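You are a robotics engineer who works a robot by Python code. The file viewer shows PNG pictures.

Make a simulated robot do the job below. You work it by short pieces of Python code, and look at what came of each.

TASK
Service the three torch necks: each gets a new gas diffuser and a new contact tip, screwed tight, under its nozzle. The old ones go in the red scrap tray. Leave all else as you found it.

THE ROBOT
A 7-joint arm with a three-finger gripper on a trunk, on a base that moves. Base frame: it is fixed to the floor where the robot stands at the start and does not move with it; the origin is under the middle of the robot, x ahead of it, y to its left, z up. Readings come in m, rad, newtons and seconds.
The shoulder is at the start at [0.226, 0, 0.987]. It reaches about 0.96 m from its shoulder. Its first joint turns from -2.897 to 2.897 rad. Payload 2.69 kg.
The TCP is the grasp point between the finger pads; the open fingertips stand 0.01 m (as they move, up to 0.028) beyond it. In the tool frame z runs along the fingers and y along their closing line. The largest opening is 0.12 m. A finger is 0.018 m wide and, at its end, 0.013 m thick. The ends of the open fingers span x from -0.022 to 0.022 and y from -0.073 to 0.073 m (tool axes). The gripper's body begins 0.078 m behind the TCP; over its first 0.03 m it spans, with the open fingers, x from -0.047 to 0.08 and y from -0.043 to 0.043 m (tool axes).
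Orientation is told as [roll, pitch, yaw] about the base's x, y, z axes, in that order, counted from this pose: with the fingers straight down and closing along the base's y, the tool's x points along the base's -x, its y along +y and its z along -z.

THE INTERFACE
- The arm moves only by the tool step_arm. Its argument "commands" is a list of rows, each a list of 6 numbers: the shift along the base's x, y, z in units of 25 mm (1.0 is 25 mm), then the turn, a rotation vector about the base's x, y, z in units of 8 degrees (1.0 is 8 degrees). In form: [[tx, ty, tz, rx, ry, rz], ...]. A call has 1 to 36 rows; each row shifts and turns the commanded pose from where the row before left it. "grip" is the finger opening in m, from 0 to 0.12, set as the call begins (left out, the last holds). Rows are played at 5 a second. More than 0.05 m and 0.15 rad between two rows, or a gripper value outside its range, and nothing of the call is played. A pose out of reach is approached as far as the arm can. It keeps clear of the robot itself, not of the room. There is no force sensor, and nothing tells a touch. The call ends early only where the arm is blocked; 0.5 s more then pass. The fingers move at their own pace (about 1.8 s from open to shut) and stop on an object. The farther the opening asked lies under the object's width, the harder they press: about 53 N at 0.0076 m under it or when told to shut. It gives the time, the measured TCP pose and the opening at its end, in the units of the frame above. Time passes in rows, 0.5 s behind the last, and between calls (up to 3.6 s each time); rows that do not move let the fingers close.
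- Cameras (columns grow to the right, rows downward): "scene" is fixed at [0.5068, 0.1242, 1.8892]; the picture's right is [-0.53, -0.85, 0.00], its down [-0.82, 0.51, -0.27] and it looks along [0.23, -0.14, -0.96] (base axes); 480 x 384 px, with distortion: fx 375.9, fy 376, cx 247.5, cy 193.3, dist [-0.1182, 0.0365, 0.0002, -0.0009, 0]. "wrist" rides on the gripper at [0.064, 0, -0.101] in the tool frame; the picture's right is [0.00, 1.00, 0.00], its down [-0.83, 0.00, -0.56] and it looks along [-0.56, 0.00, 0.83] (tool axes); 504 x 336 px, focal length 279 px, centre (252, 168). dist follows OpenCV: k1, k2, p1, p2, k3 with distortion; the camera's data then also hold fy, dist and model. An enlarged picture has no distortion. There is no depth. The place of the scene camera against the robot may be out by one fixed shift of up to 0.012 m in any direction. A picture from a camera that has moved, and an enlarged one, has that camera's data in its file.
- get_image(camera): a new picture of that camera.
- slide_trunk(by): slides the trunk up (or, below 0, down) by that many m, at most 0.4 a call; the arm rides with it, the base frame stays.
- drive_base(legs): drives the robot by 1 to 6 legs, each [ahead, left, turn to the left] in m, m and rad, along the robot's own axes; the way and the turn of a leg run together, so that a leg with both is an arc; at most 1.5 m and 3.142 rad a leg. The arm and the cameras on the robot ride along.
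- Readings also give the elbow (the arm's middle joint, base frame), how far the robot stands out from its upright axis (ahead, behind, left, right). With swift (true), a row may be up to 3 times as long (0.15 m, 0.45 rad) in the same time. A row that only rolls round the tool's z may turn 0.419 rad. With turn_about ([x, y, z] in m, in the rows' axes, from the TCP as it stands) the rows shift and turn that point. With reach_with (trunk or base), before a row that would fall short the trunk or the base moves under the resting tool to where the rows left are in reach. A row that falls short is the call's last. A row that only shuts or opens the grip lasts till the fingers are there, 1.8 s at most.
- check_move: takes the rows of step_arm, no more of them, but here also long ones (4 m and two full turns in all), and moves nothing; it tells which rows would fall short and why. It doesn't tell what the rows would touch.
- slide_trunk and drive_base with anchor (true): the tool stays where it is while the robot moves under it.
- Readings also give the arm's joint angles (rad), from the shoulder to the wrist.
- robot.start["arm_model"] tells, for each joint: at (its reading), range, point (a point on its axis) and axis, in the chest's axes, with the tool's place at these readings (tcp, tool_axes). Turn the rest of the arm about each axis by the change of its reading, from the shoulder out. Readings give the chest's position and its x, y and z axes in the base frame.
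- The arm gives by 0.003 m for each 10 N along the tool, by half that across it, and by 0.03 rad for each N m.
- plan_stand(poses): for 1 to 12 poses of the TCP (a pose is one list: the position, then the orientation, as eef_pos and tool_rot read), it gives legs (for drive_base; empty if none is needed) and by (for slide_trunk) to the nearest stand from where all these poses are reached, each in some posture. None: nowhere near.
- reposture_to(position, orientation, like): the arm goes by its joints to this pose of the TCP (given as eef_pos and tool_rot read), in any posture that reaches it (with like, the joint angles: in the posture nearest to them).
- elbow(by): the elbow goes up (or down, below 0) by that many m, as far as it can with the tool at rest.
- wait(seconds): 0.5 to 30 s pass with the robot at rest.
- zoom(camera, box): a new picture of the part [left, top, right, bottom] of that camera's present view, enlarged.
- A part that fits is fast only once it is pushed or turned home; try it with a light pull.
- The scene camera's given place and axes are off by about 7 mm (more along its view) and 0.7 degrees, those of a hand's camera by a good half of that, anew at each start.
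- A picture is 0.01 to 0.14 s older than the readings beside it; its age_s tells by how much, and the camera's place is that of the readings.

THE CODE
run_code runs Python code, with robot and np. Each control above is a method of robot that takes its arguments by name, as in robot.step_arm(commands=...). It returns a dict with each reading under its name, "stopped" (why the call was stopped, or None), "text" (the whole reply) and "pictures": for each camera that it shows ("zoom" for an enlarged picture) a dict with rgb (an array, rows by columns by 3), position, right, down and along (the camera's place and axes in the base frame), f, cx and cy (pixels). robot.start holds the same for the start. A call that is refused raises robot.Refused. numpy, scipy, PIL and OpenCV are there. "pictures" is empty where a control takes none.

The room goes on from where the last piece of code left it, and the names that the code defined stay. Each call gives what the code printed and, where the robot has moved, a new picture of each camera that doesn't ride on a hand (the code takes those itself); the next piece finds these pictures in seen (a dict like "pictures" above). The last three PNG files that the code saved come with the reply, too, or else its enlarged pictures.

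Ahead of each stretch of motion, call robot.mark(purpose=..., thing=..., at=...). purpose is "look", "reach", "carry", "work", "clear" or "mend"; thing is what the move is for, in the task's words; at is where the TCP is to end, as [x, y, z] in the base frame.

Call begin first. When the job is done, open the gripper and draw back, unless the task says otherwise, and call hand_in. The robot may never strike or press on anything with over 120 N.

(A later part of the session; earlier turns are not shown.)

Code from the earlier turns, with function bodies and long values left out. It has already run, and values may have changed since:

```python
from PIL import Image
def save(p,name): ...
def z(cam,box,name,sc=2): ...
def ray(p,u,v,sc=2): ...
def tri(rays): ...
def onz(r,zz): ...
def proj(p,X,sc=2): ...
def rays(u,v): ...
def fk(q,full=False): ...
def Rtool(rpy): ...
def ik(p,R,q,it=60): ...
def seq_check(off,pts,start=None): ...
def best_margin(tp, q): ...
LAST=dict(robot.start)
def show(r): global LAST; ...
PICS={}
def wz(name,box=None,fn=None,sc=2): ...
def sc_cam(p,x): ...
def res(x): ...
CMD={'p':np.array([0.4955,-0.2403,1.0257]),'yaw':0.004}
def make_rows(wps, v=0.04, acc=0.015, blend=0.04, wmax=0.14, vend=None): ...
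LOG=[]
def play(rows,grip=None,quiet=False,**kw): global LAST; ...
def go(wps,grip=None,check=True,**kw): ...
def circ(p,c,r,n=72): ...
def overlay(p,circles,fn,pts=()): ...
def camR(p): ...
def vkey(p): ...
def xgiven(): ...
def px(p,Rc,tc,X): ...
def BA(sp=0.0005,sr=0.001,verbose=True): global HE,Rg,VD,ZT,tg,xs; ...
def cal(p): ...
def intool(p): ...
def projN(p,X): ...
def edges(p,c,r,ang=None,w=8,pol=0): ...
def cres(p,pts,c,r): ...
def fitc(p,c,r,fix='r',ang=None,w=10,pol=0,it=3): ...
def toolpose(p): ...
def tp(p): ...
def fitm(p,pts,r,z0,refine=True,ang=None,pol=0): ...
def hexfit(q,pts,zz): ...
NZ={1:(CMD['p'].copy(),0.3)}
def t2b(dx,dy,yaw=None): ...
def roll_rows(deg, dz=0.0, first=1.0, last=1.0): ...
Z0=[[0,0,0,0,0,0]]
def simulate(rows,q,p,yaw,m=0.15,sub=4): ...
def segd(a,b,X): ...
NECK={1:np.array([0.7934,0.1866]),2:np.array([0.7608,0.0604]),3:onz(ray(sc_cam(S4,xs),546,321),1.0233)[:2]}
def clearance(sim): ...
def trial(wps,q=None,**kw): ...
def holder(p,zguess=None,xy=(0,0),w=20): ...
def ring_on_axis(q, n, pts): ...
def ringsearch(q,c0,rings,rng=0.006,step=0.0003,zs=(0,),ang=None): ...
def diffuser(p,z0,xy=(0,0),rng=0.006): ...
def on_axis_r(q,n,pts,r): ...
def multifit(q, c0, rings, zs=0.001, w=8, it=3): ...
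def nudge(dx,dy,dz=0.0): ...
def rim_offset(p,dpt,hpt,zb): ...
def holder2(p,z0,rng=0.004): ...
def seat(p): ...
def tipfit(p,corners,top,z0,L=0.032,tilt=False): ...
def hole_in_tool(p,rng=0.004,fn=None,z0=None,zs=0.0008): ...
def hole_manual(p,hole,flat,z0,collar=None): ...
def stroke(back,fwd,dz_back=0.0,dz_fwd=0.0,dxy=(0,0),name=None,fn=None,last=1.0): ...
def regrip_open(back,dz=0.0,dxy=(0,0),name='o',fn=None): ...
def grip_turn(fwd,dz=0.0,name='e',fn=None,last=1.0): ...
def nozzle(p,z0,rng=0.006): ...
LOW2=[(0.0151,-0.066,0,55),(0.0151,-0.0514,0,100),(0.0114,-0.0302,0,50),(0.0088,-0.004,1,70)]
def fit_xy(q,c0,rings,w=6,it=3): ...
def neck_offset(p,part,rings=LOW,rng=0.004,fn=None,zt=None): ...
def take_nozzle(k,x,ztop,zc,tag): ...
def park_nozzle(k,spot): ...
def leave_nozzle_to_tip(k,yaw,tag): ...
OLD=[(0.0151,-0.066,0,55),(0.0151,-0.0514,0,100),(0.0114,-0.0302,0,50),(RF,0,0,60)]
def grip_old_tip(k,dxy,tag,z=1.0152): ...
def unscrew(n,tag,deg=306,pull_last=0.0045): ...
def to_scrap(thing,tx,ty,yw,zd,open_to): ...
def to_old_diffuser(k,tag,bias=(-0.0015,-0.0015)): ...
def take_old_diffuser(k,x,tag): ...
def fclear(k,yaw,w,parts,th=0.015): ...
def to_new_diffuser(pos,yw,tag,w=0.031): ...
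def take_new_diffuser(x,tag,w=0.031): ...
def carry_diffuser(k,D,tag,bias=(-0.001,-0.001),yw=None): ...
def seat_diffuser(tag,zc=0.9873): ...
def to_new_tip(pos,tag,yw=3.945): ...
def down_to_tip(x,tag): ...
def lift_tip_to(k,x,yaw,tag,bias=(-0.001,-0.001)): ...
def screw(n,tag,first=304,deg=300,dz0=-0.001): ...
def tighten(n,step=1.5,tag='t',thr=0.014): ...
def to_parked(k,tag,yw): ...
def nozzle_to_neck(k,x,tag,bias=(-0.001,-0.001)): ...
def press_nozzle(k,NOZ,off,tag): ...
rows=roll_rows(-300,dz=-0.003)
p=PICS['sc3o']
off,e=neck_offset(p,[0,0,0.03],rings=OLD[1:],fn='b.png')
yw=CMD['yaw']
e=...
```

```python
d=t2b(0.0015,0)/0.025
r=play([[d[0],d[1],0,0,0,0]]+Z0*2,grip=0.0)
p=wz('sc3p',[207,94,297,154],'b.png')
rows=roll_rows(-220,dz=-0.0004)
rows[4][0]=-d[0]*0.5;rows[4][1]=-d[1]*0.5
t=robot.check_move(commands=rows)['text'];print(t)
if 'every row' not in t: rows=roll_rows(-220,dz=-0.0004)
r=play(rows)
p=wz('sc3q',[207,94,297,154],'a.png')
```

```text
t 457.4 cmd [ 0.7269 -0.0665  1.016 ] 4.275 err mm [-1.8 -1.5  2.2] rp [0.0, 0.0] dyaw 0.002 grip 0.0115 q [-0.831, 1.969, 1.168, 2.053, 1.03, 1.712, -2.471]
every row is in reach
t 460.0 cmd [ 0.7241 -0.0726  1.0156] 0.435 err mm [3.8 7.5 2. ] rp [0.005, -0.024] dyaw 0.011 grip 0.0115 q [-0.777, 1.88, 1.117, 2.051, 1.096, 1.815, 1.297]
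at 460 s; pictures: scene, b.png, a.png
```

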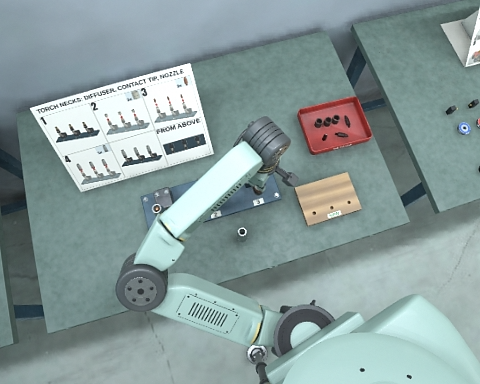

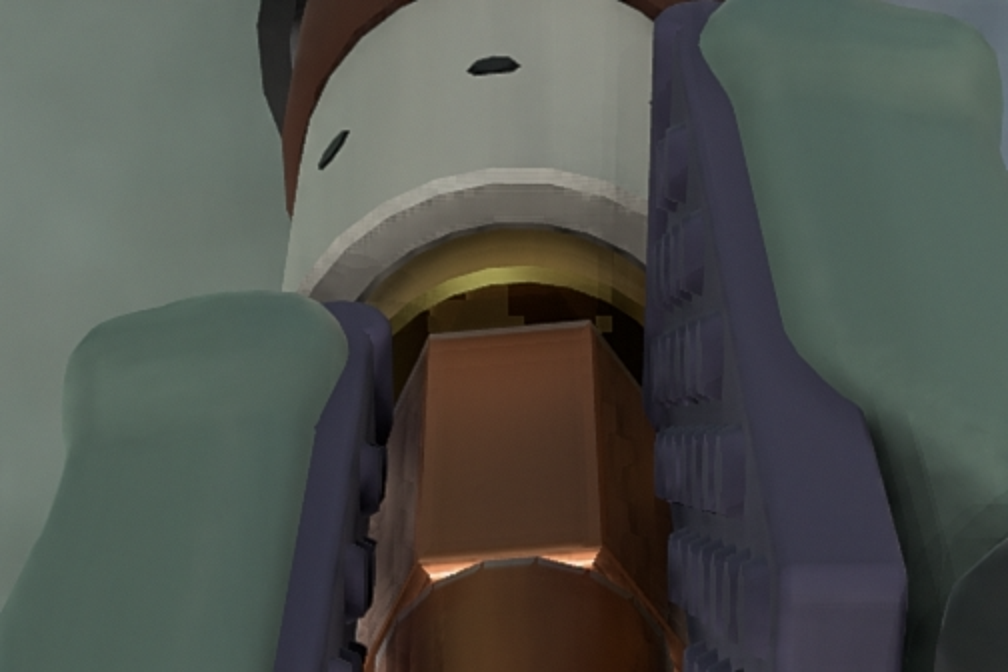

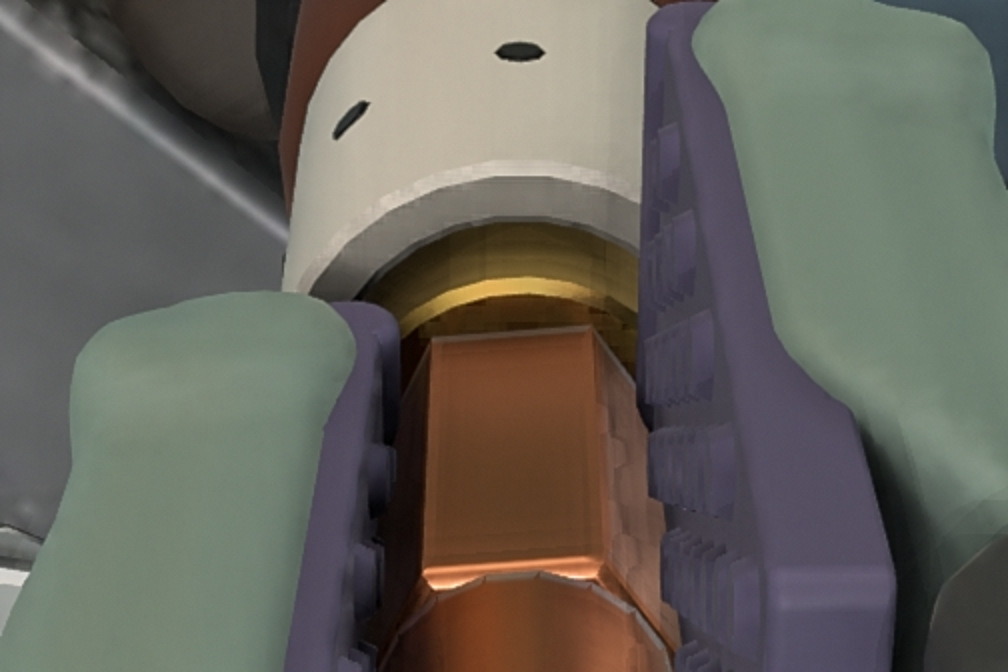

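```python
robot.mark(purpose='mend',thing='new contact tip',at=[0.7267,-0.0669,1.0156])
dd=(np.array([0.7267,-0.0669])-CMD['p'][:2])/0.025
r=play([[dd[0]/2,dd[1]/2,0,0,0,0],[dd[0]/2,dd[1]/2,0,0,0,0]])
p=wz('sc3r',[207,94,297,154],'a.png')
```

```text
t 460.6 cmd [ 0.7267 -0.0669  1.0156] 0.435 err mm [1.3 1.9 1.9] rp [0.005, -0.015] dyaw 0.006 grip 0.0115 q [-0.78, 1.874, 1.117, 2.049, 1.094, 1.815, 1.309]
at 461 s; pictures: scene, a.png
```

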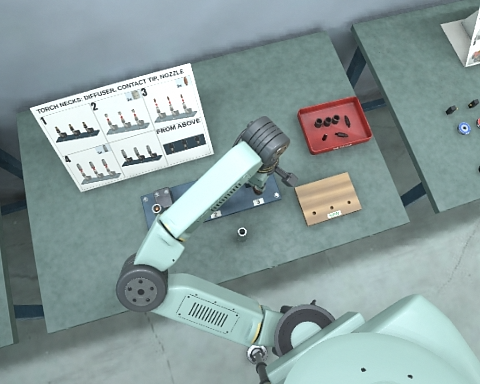

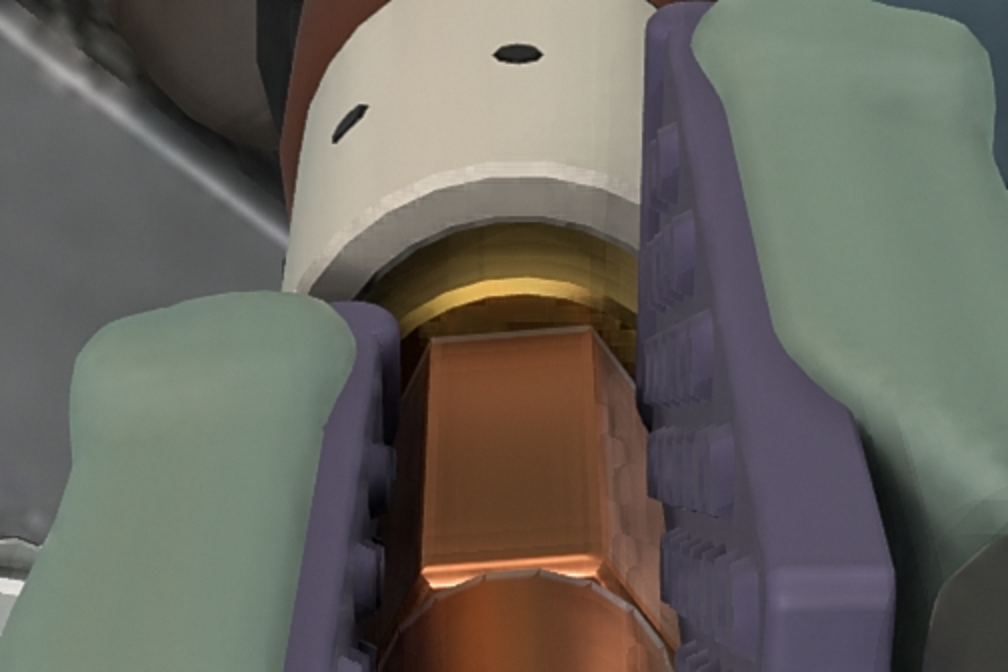

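```python
robot.mark(purpose='work',thing='new contact tip',at=[0.7267,-0.0669,1.0156])
tighten(4,step=2.0,tag='t3')
```

```text
t 461.4 cmd [ 0.7267 -0.0669  1.0156] 0.156 err mm [1.5 1.7 1.9] rp [0.0, -0.006] dyaw 0.013 grip 0.0115 q [-0.787, 1.874, 1.122, 2.051, 1.089, 1.799, 1.59]
t 462.2 cmd [ 0.7267 -0.0669  1.0156] -0.124 err mm [1.2 0.8 0.5] rp [0.003, -0.006] dyaw 0.013 grip 0.0115 q [-0.789, 1.883, 1.126, 2.049, 1.084, 1.796, 1.871]
t 463.0 cmd [ 0.7267 -0.0669  1.0156] -0.403 err mm [1.1 0.4 0.5] rp [0.0, -0.002] dyaw 0.01 grip 0.0115 q [-0.792, 1.892, 1.131, 2.046, 1.077, 1.787, 2.157]
t 463.8 cmd [ 0.7267 -0.0669  1.0156] -0.682 err mm [-0.6 -0.2  1.3] rp [0.001, -0.005] dyaw 0.006 grip 0.0114 q [-0.766, 1.84, 1.101, 2.051, 1.105, 1.838, 2.409]
at 464 s; pictures: scene, a.png
```

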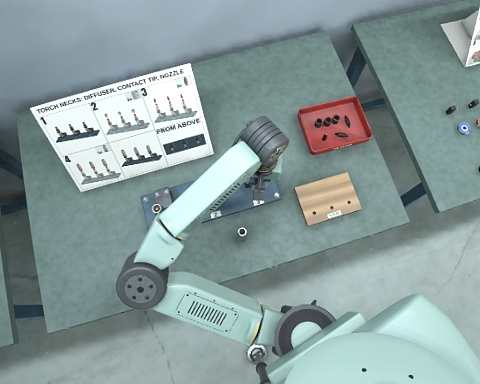

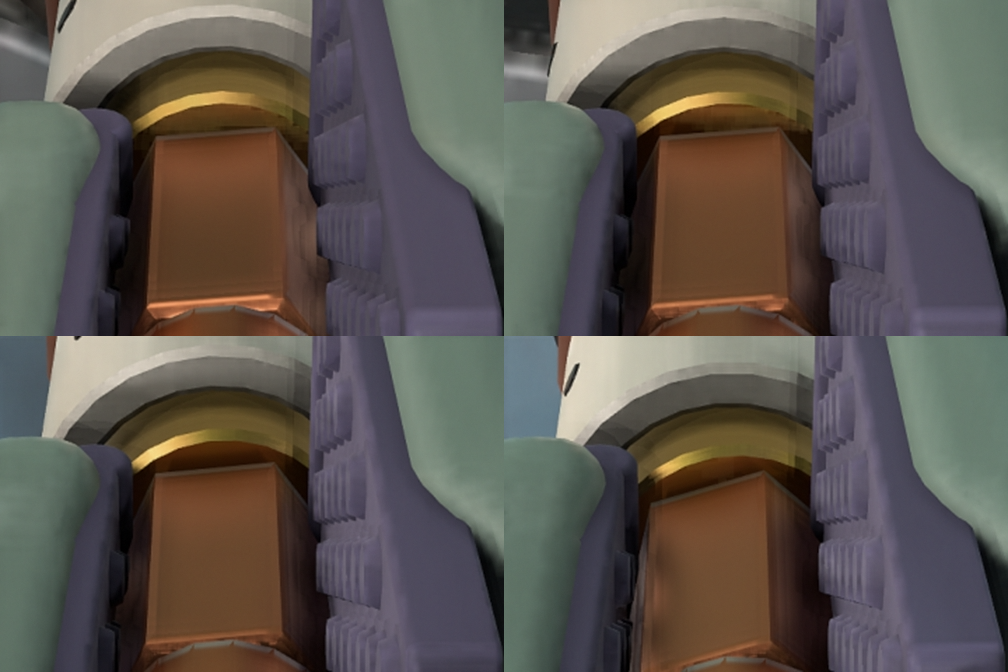

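```python
print([l for l in LAST['text'].split('\n') if 'allow' in l])
tighten(2,step=1.85,tag='t3b',thr=0.03)
print([l for l in LAST['text'].split('\n') if 'allow' in l])
```

```text
["joints allow a turn about the tool's z of: [0.524, -5.585]"]
t 464.5 cmd [ 0.7267 -0.0669  1.0156] -0.941 err mm [-0.8 -0.2  2.4] rp [0.003, 0.0] dyaw 0.015 grip 0.0107 q [-0.775, 1.857, 1.114, 2.051, 1.093, 1.82, 2.669]
t 465.3 cmd [ 0.7267 -0.0669  1.0156] -1.199 err mm [-0.7 -0.2  2.4] rp [-0.002, 0.002] dyaw 0.009 grip 0.0105 q [-0.749, 1.808, 1.087, 2.049, 1.117, 1.869, 2.908]
["joints allow a turn about the tool's z of: [0.175, -6.109]"]
at 465 s; pictures: scene, a.png
```

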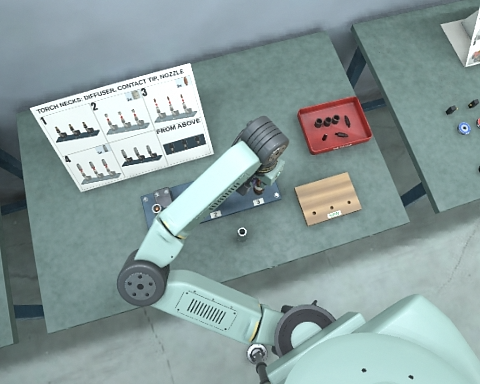

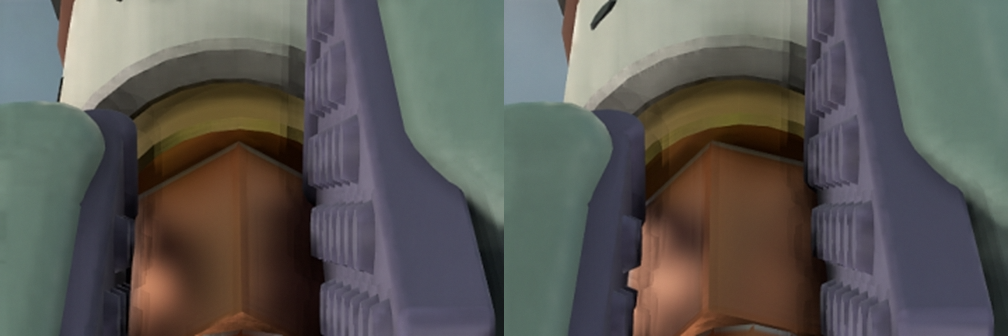

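```python
from PIL import ImageDraw
ks=['v59_0','v59_1','v59_2','v59_3','v60z','v61_0','v61_1','v61_2','v61_3','v62z','v97_0','v98_0','v98_1','v98_2','v98_3','v99']
tiles=[]
for k in ks:
    pp=PICS[k];im=Image.fromarray(pp['rgb']).resize((378,252));dr=ImageDraw.Draw(im);dr.text((5,5),'%s yaw %.0f'%(k,np.degrees(tp(pp)[1][2])),fill=(255,255,0));tiles.append(np.array(im))
Image.fromarray(np.vstack([np.hstack(tiles[i:i+4]) for i in range(0,16,4)])).save('a.png')
```

```text
at 465 s; pictures: a.png
```

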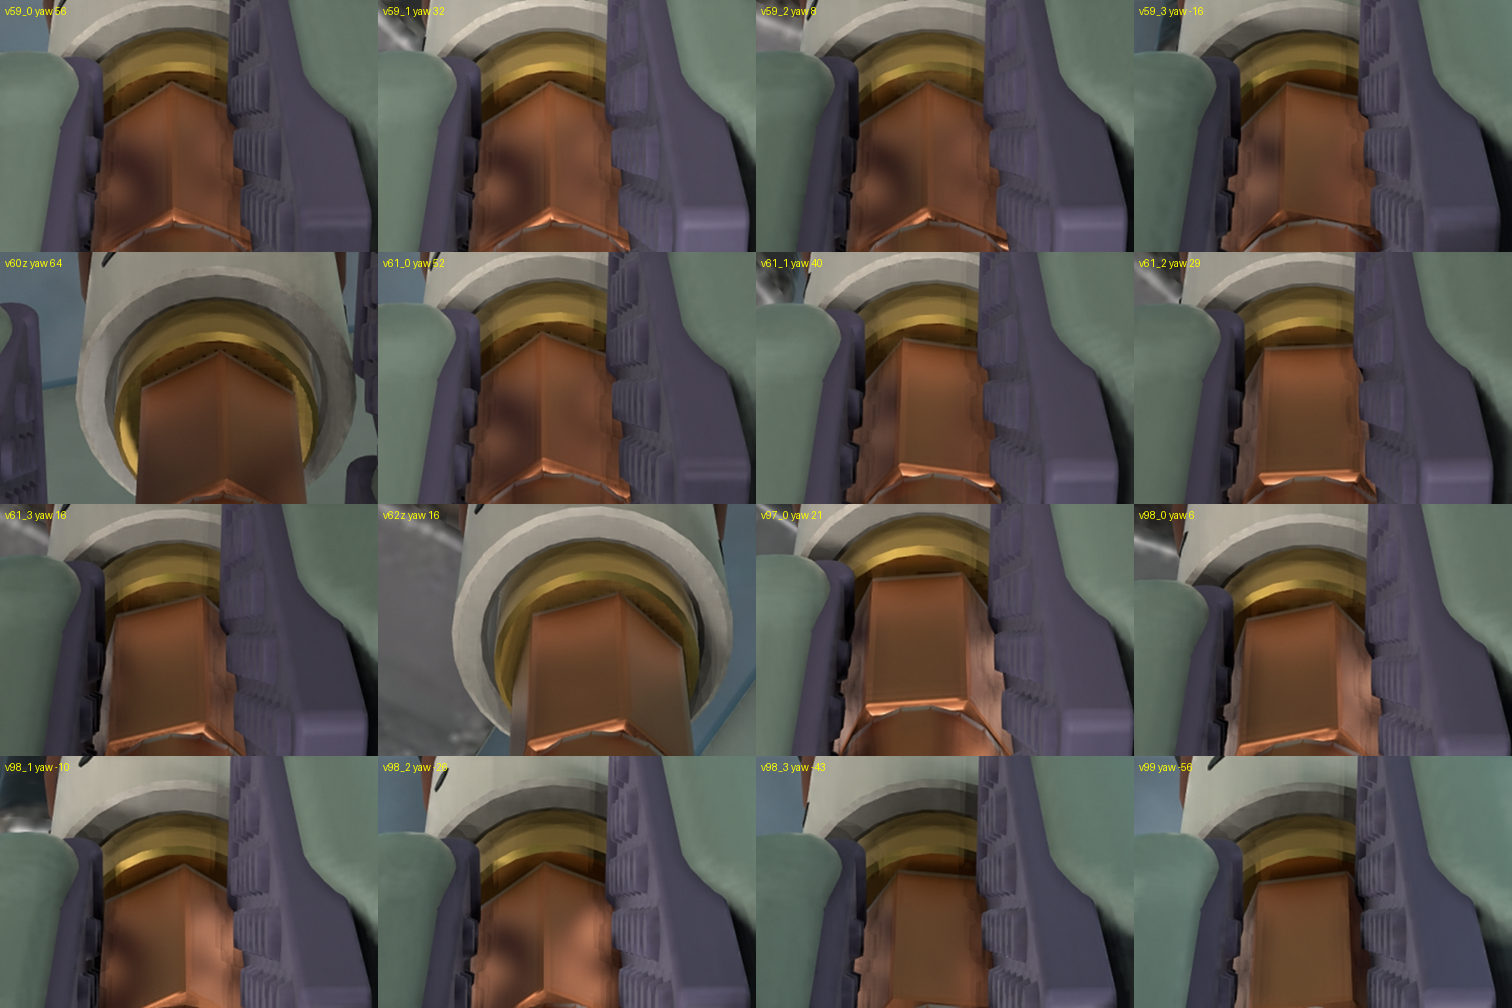

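```python
print(NZ,LOW2,CMD,LAST['joint angles'])
for i,L in enumerate(LOG[155:168]):
    c,yw,ep,tr,q,g=L
    print(i+155,np.round(c,4),round(yw,2),np.round((np.array(ep)-c)*1000,1),q[6],g)
p=z('scene',[200,170,300,250],'a.png')
```

```text
{1: (array([0.688 , 0.215 , 0.8603]), 0.3), 2: (array([0.6543, 0.0879, 0.861 ]), np.float64(-0.24500000000000005)), 3: (array([0.657, 0.03 , 0.861]), np.float64(-0.77))} [(0.0151, -0.066, 0, 55), (0.0151, -0.0514, 0, 100), (0.0114, -0.0302, 0, 50), (0.0088, -0.004, 1, 70)] {'p': array([ 0.7267, -0.0669,  1.0156]), 'yaw': np.float64(-1.1988294104775825)} [-0.749, 1.808, 1.087, 2.049, 1.117, 1.869, 2.908]
155 [0.7594 0.0588 1.0156] -0.75 [-1.1  1.5  2.7] 2.84 0.0098
156 [0.7594 0.0588 1.0156] -0.99 [-1.9  1.2  2.1] 2.998 0.0098
157 [0.7594 0.0588 1.0156] -0.99 [0.3 0.6 0.2] 3.007 0.0453
158 [0.6543 0.0879 0.94  ] -0.24 [-0.4 -0.7 -0.7] 2.293 0.0453
159 [0.6536 0.0882 0.862 ] -0.24 [-2.  -0.9  0.1] 2.264 0.0453
160 [0.6544 0.0886 0.862 ] -0.24 [-1.1  0.1  1.4] 2.271 0.0288
161 [0.7598 0.0594 1.068 ] -0.24 [-2.2  0.4  2. ] 2.417 0.0288
162 [0.7602 0.0597 1.031 ] -0.24 [-0.9 -0.3 -0.3] 2.396 0.0288
163 [0.7604 0.0598 1.0034] -0.24 [-1.5  0.   0.6] 2.388 0.0288
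164 [0.7605 0.06   0.9924] -0.24 [-1.9 -0.5  2.3] 2.384 0.0288
165 [0.7605 0.06   0.9769] -0.24 [-1.1 -0.3  7.3] 2.377 0.0288
166 [0.7605 0.06   0.9849] -0.24 [-1.  -0.2 -0.7] 2.379 0.0288
167 [0.7605 0.06   0.9839] -0.24 [ 0.9  0.4 -0.3] 2.382 0.0476
at 465 s; pictures: a.png
```

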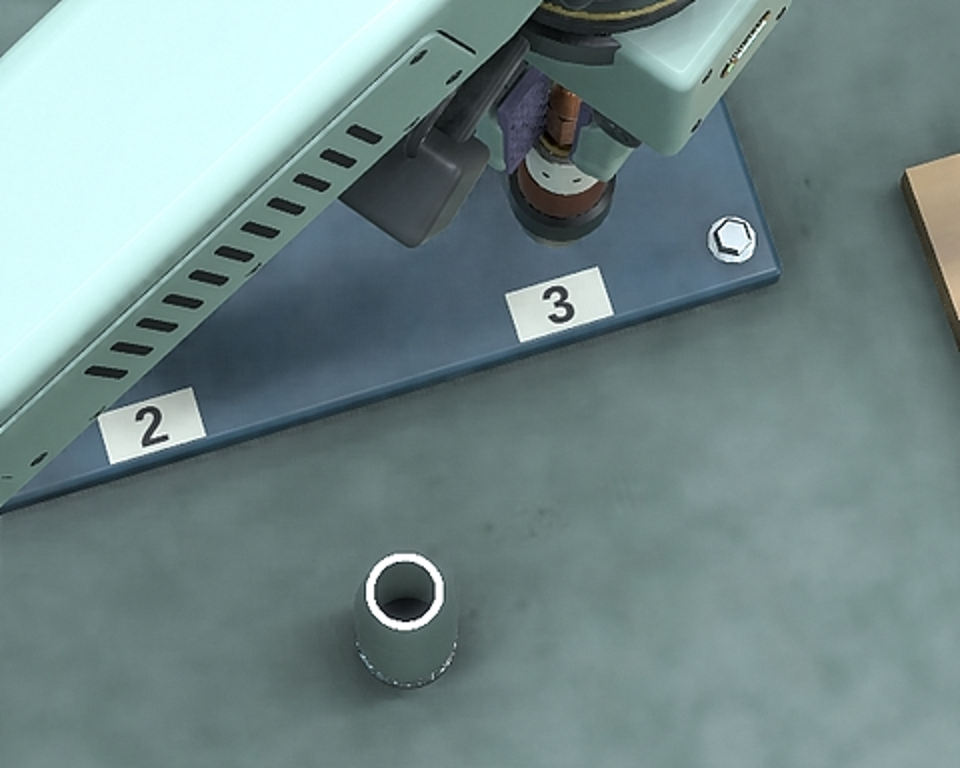

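```python
x=to_parked(3,'np3',-0.77)
```

```text
(array([0.6567, 0.0297, 0.902 ]), 0.0109, 0.038) [0.657 0.03  0.861]
t 468.5 cmd [0.657 0.03  0.94 ] -0.77 err mm [-2.2 -0.9  0.6] rp [0.001, 0.004] dyaw -0.002 grip 0.046 q [-1.176, 1.74, 1.131, 2.421, 1.124, 1.723, 2.599]
(array([0.6571, 0.03  , 0.9407]), array([ 0.0006,  0.0031, -0.7718]))
[-0.0019 -0.0009  0.0397] 0.003
at 469 s; pictures: scene, b.png, c.png, a.png
```

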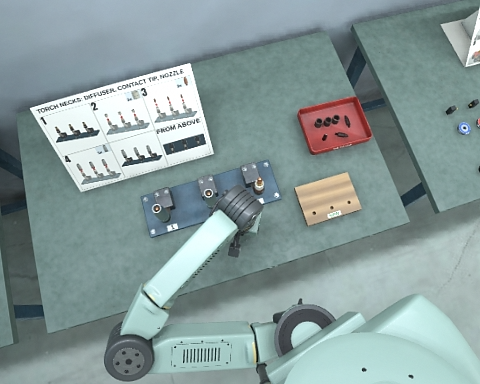

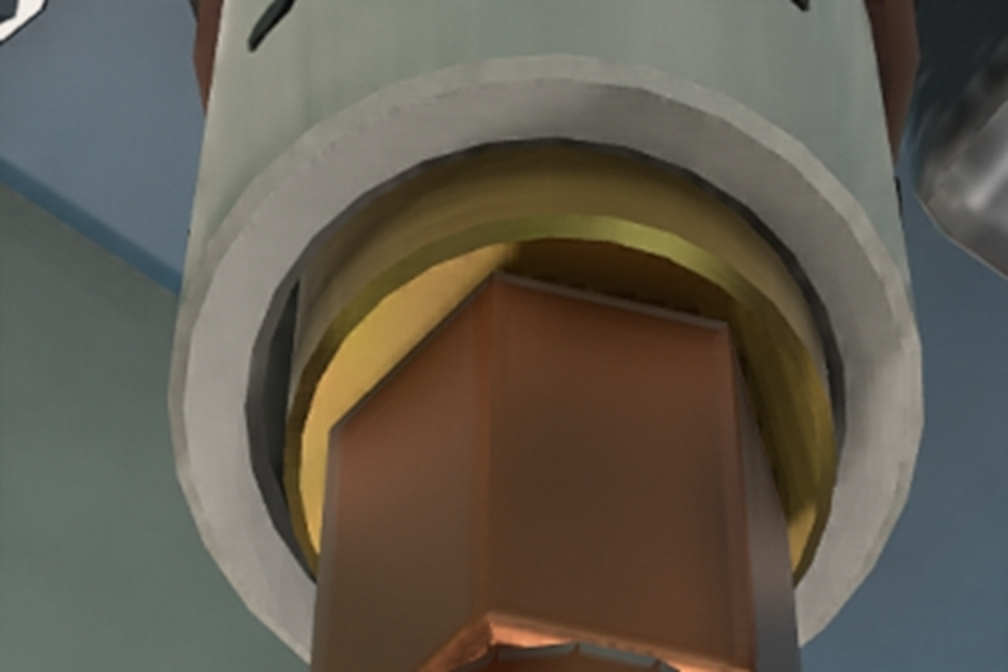

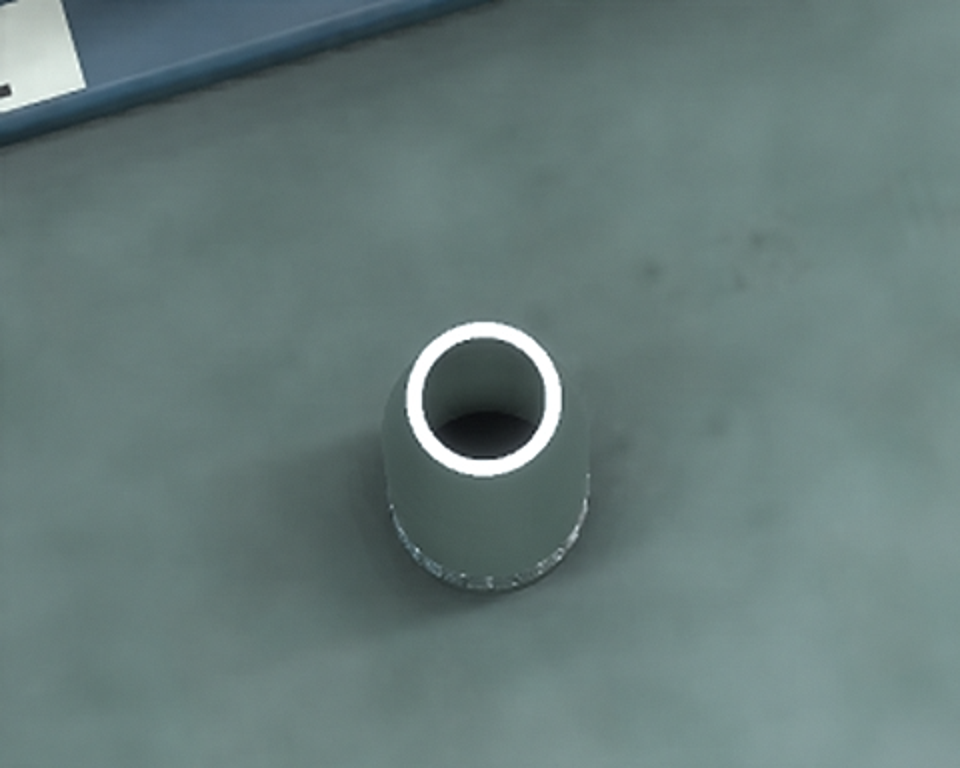

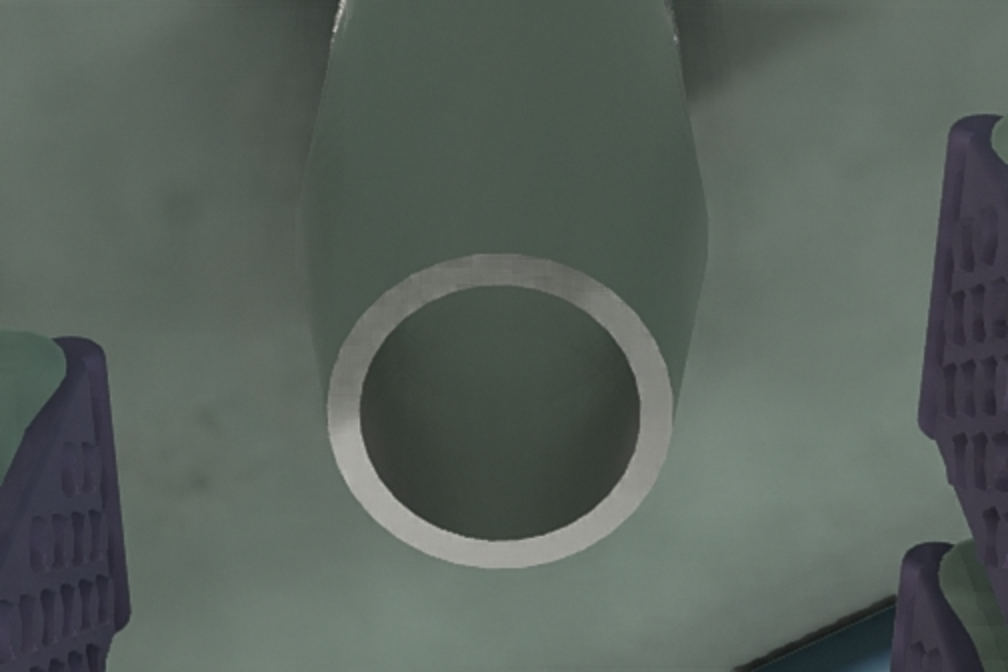

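```python
x=take_nozzle(3,x,0.902,0.862,'nz3')
if x is not None:
    NOZ,off=nozzle_to_neck(3,x,'nz3',bias=np.array([0.7268,-0.0668])-NECK[3]);print(NOZ,off)
```

```text
t 470.1 cmd [0.657  0.0289 0.862 ] -0.77 err mm [-0.7 -0.1 -0.2] rp [0.001, 0.002] dyaw -0.002 grip 0.046 q [-1.18, 1.648, 1.356, 2.503, 1.351, 1.637, 2.58]
 open [-0.0004 -0.0001 -0.0395] 0.018
t 471.7 cmd [0.6566 0.0288 0.862 ] -0.77 err mm [-0.4 -0.9  1.4] rp [0.002, 0.003] dyaw 0.004 grip 0.029 q [-1.182, 1.649, 1.353, 2.505, 1.349, 1.637, 2.573]
 held [-0.001   0.0006 -0.0387] 0.018 (array([0.6561, 0.0296, 0.8625]), array([ 0.0008,  0.0007, -0.7652]))
t 474.4 cmd [ 0.7268 -0.0668  1.068 ] -0.77 err mm [ 0.6  0.7 -0.8] rp [0.002, 0.002] dyaw 0.004 grip 0.029 q [-0.791, 1.976, 1.066, 1.955, 0.988, 1.84, 2.562]
[ 0.0008  0.     -0.0353] 0.072
t 475.6 cmd [ 0.7273 -0.0668  1.031 ] -0.77 err mm [-1.5 -1.3 -1.4] rp [0.002, 0.002] dyaw 0.004 grip 0.029 q [-0.796, 1.925, 1.119, 2.026, 1.044, 1.789, 2.541]
[0.0008 0.0008 0.0013] 0.084
[np.float64(-0.0010114018918607767), np.float64(0.0006070074602506111), np.float64(0.04530007369773695)] [0.0008 0.0008 0.0013]
at 476 s; pictures: scene, b.png, a.png
```

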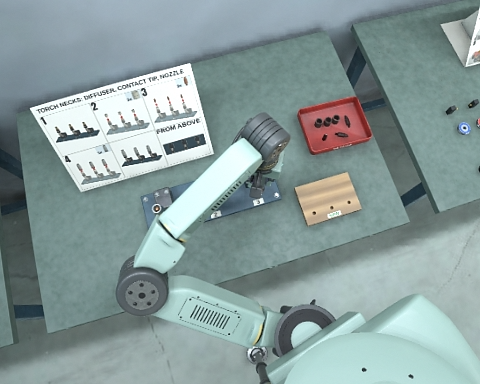

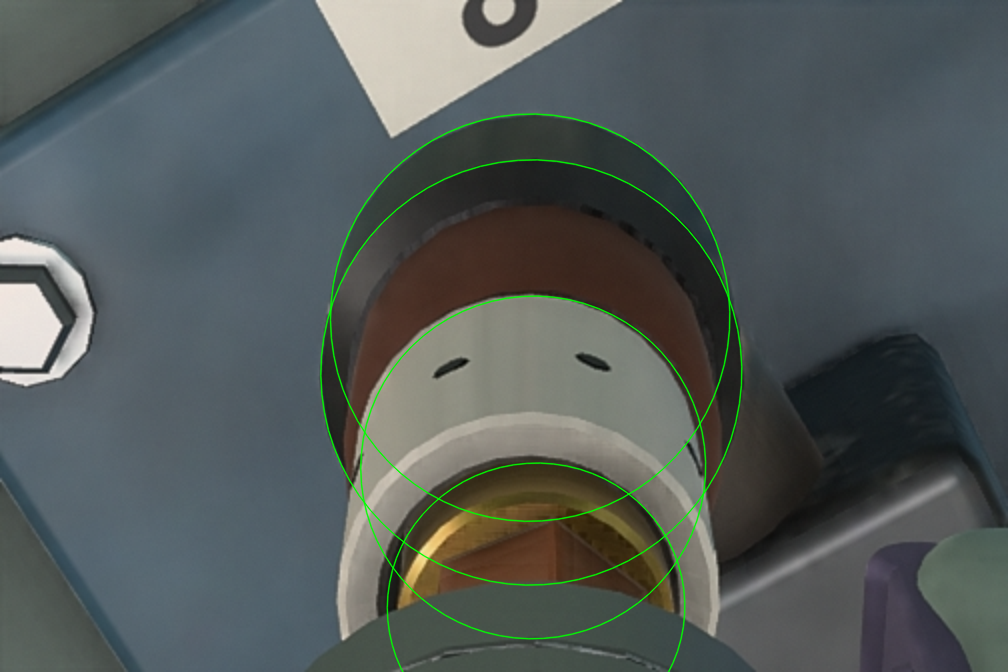

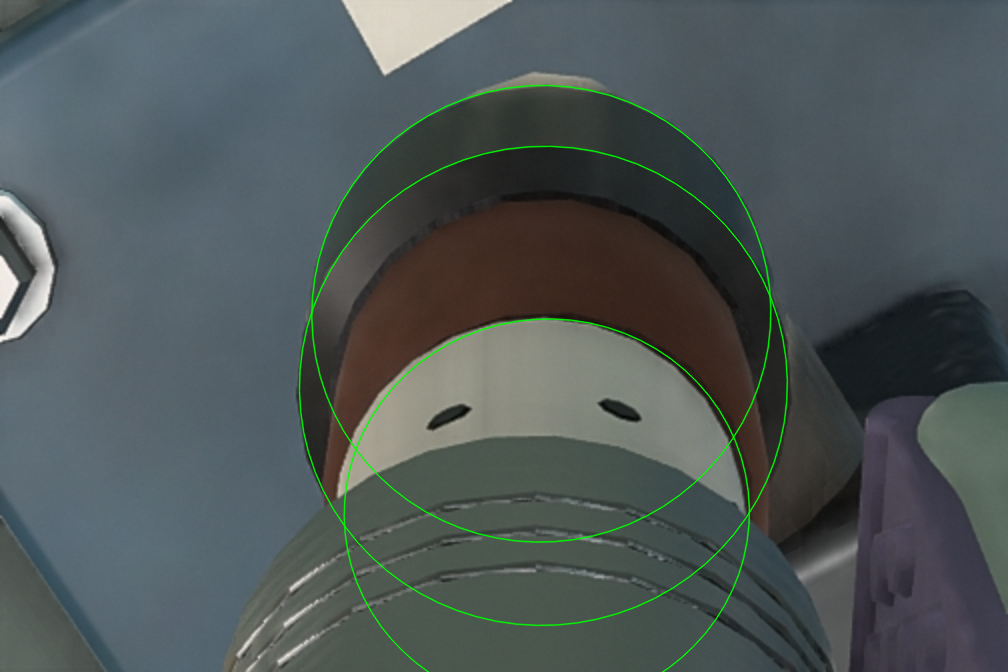

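```python
ok=press_nozzle(3,NOZ,off,'pn3');print(ok)
```

```text
t 477.3 cmd [ 0.7278 -0.0662  1.0038] -0.77 err mm [-1.1 -0.1  1.4] rp [0.002, 0.002] dyaw 0.004 grip 0.029 q [-0.803, 1.89, 1.159, 2.068, 1.087, 1.758, 2.532]
[-0.0002 -0.0004  0.0268] 0.059
t 478.3 cmd [ 0.7277 -0.0664  0.9928] -0.77 err mm [-0.8 -0.4  1.3] rp [0.001, 0.006] dyaw 0.003 grip 0.029 q [-0.801, 1.878, 1.178, 2.082, 1.101, 1.747, 2.527]
t 479.4 cmd [ 0.7277 -0.0664  0.9773] -0.77 err mm [-0.1 -0.1  7.1] rp [0.003, -0.002] dyaw 0.006 grip 0.029 q [-0.806, 1.873, 1.199, 2.101, 1.119, 1.723, 2.527]
pressed at 0.9844147826165524 home 0.9843000736977369
t 480.1 cmd [ 0.7277 -0.0664  0.9853] -0.77 err mm [-0.1 -0.1 -0.9] rp [0.003, -0.002] dyaw 0.006 grip 0.029 q [-0.81, 1.874, 1.194, 2.103, 1.117, 1.724, 2.525]
pulled at 0.9844061855260287
(array([-0.0011,  0.0007, -0.0387]), 0.017)
True
at 480 s; pictures: scene, a.png, b.png, c.png
```

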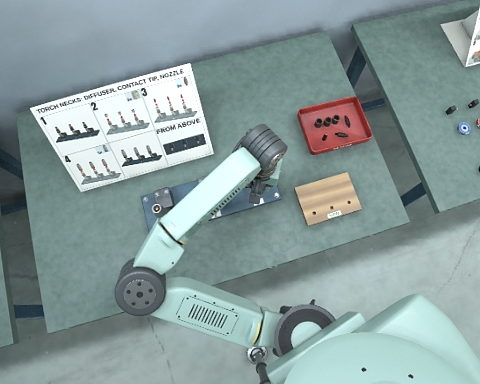

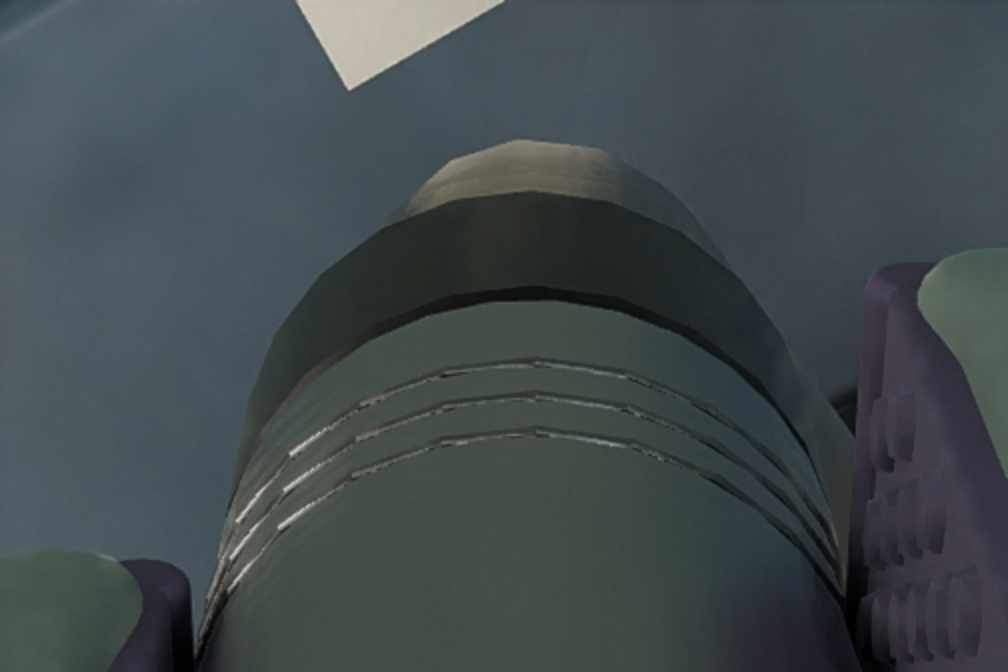

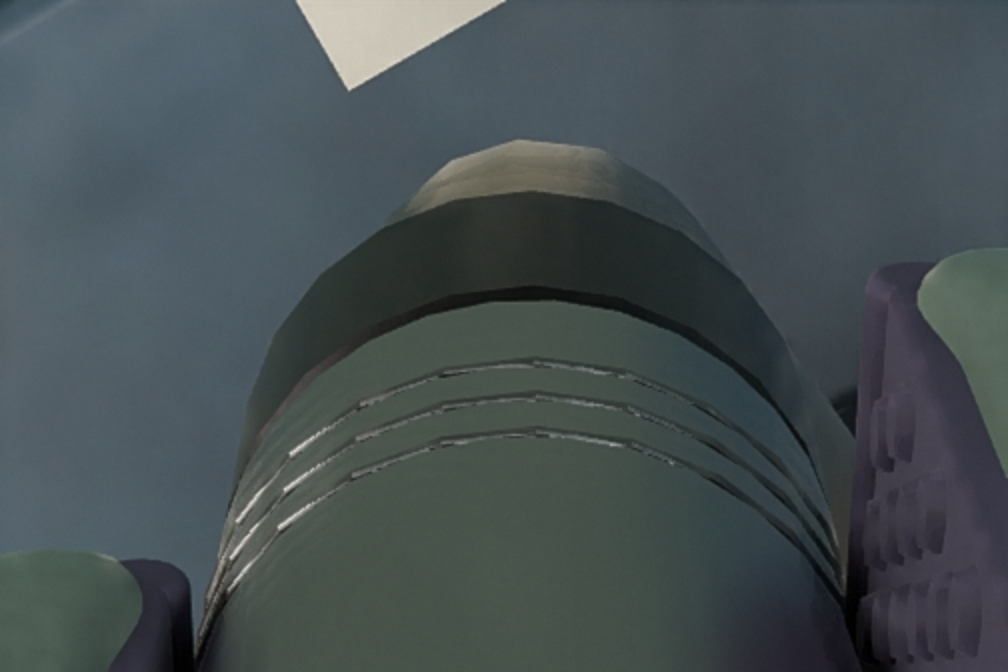

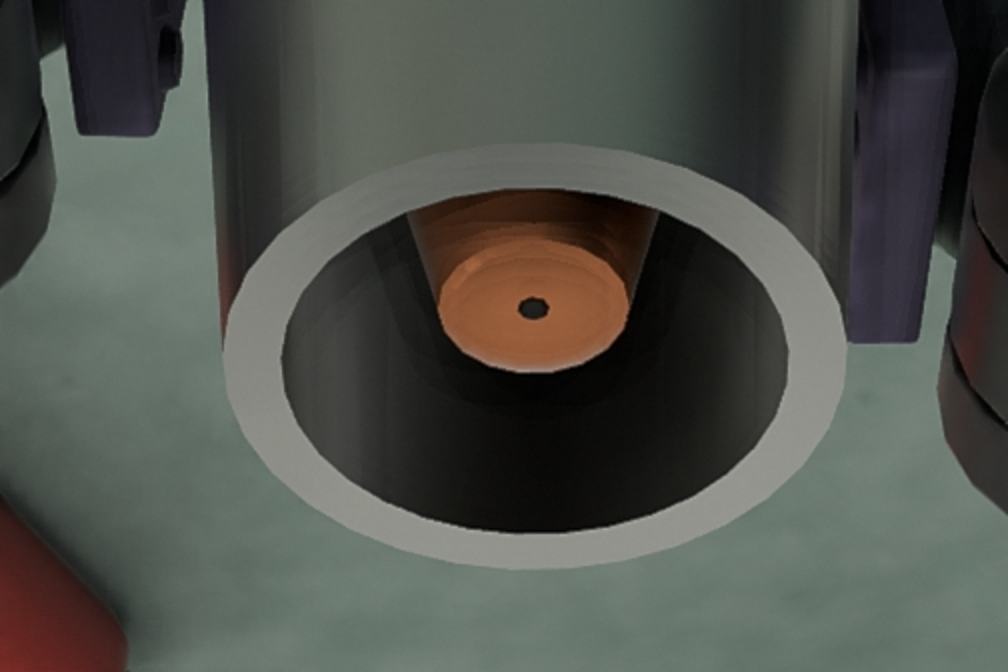

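```python
c=CMD['p'].copy();yw=CMD['yaw']
robot.mark(purpose='clear',thing='nozzle of torch neck 3',at=[0.58,-0.06,1.10])
r=play([[0,0,-0.04,0,0,0],[0]*6],grip=0.048)
p=wz('pn3f',[192,200,312,280],'c.png');x,e=nozzle(p,NOZ[2]-0.084,rng=0.004);print(x,e,'top z',toolpose(p)[0][2]-x[2])
wps=[[c[0],c[1],1.10,yw],[0.58,-0.06,1.10,yw]]
trial(wps,blend=[0.03])
r=go(wps,grip=0.07,blend=[0.03],vend=0.01)
p=z('scene',[130,140,300,250],'a.png')
p=z('scene',[280,85,400,230],'b.png')
```

```text
t 480.8 cmd [ 0.7277 -0.0664  0.9843] -0.77 err mm [-0.   0.7 -0.5] rp [0.003, -0.002] dyaw 0.006 grip 0.0478 q [-0.81, 1.871, 1.197, 2.103, 1.121, 1.723, 2.527]
[-0.0009 -0.0004 -0.0399] 0.018 top z 1.0223090165450992
9 [-0.88  2.02  0.74  2.21  0.68  1.85  2.25] elbow [0.588 0.279 1.209] clear (np.float64(0.195), 2, 4, array([ 0.728, -0.066,  0.997]))
t 483.0 cmd [ 0.58 -0.06  1.1 ] -0.77 err mm [ 0.8 -0.3  1.2] rp [0.005, -0.003] dyaw 0.006 grip 0.0696 q [-0.922, 2.053, 0.744, 2.21, 0.67, 1.822, 2.288]
at 483 s; pictures: scene, c.png, a.png, b.png
```

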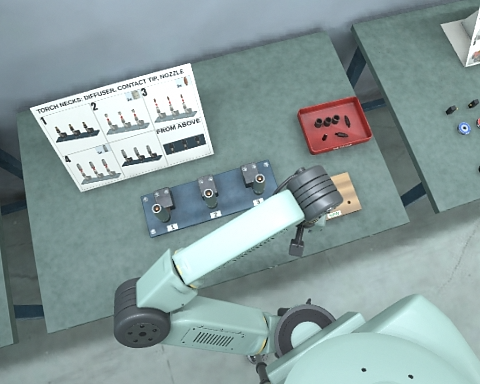

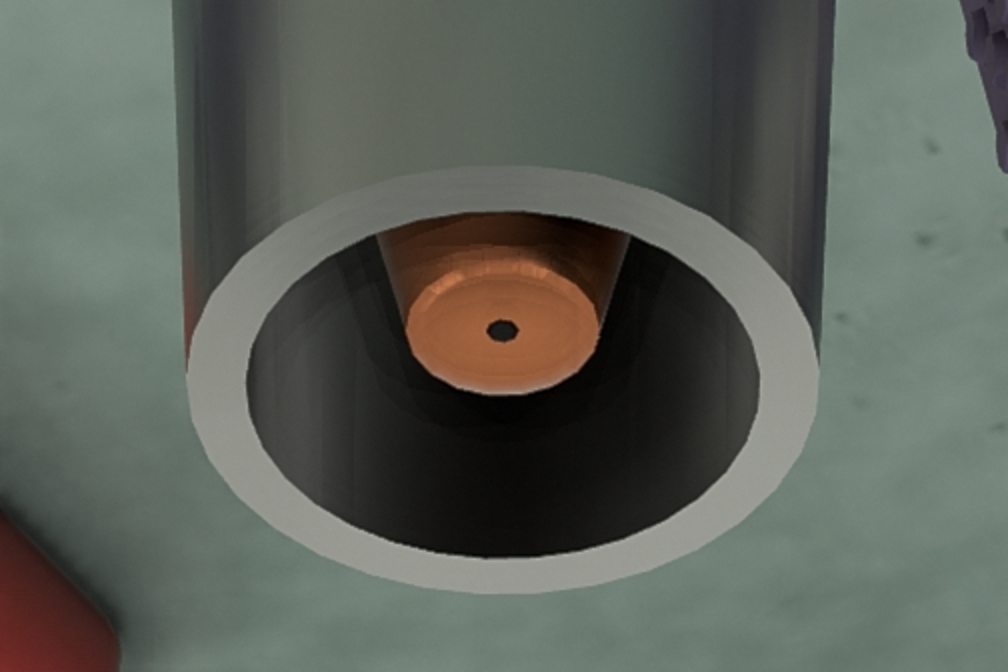

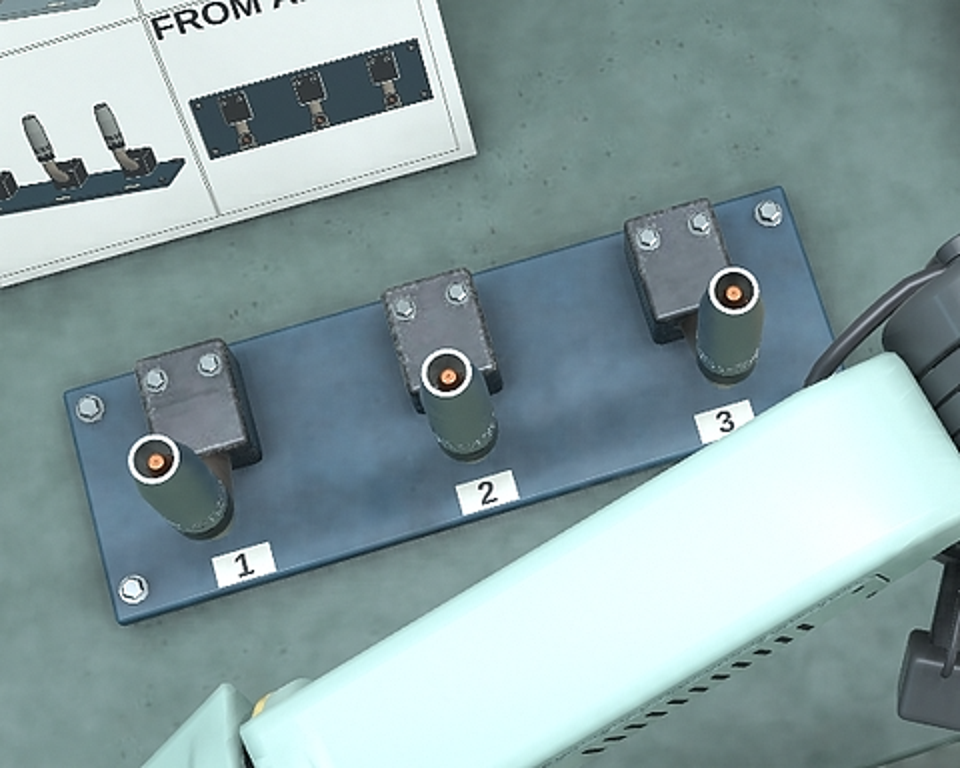

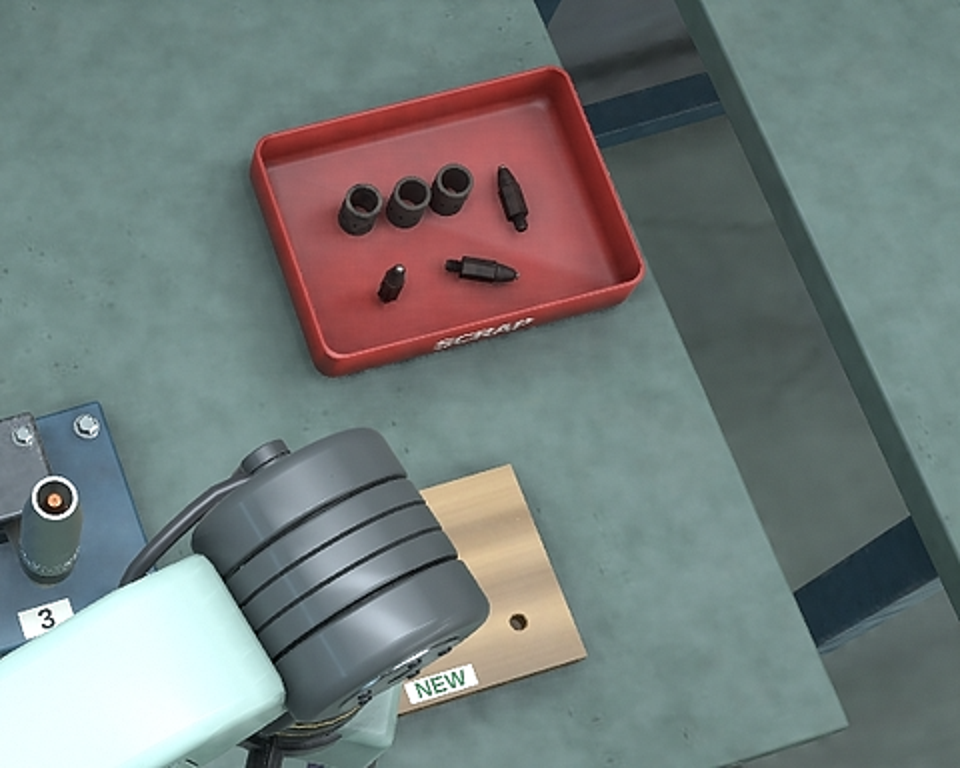

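```python
a=robot.start['pictures']['scene']['rgb'];b=robot.get_image(camera='scene')['pictures']['scene']['rgb']
Image.fromarray(np.hstack([a,b])).resize((1680,672),Image.BICUBIC).save('a.png')
```

```text
at 483 s; pictures: a.png
```

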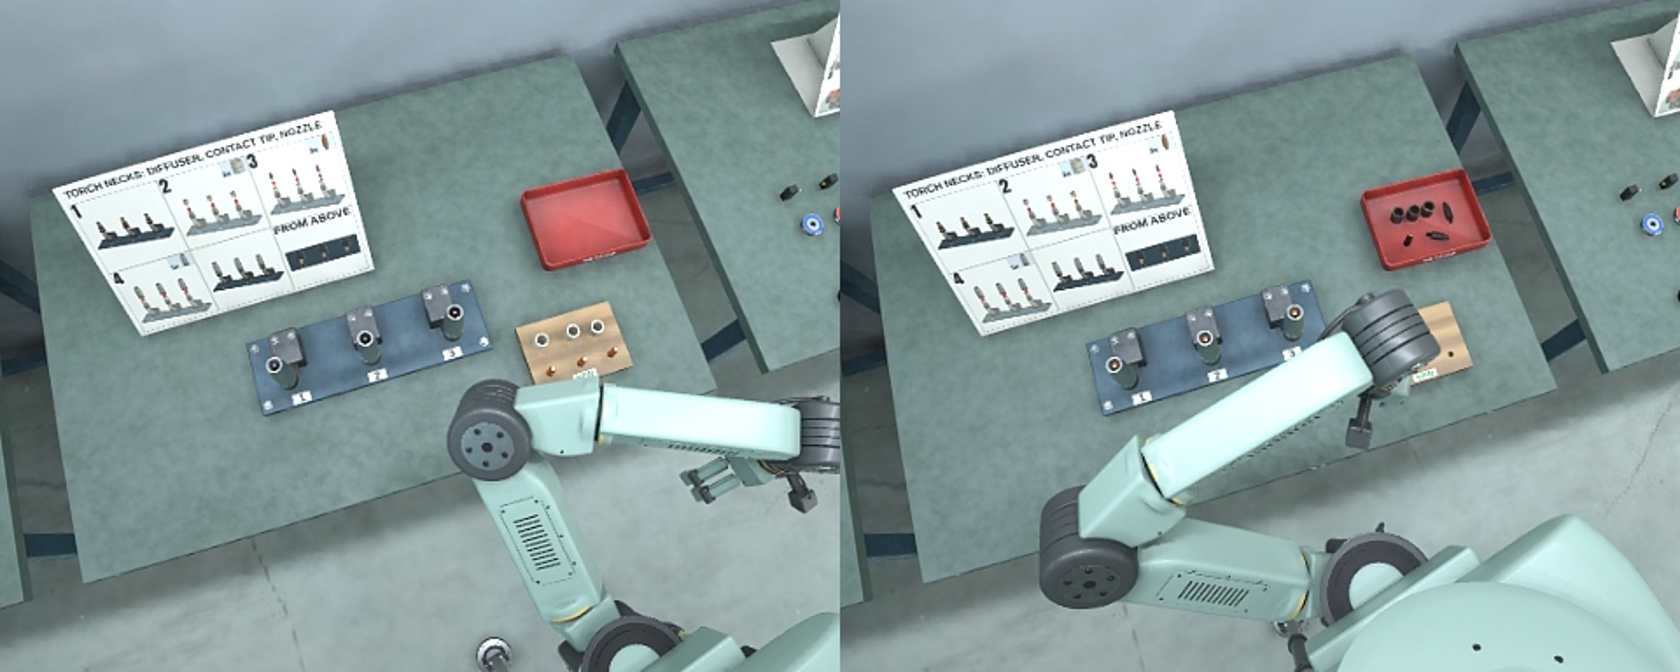

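Request:
hand_in()

```text
Handed in.
```

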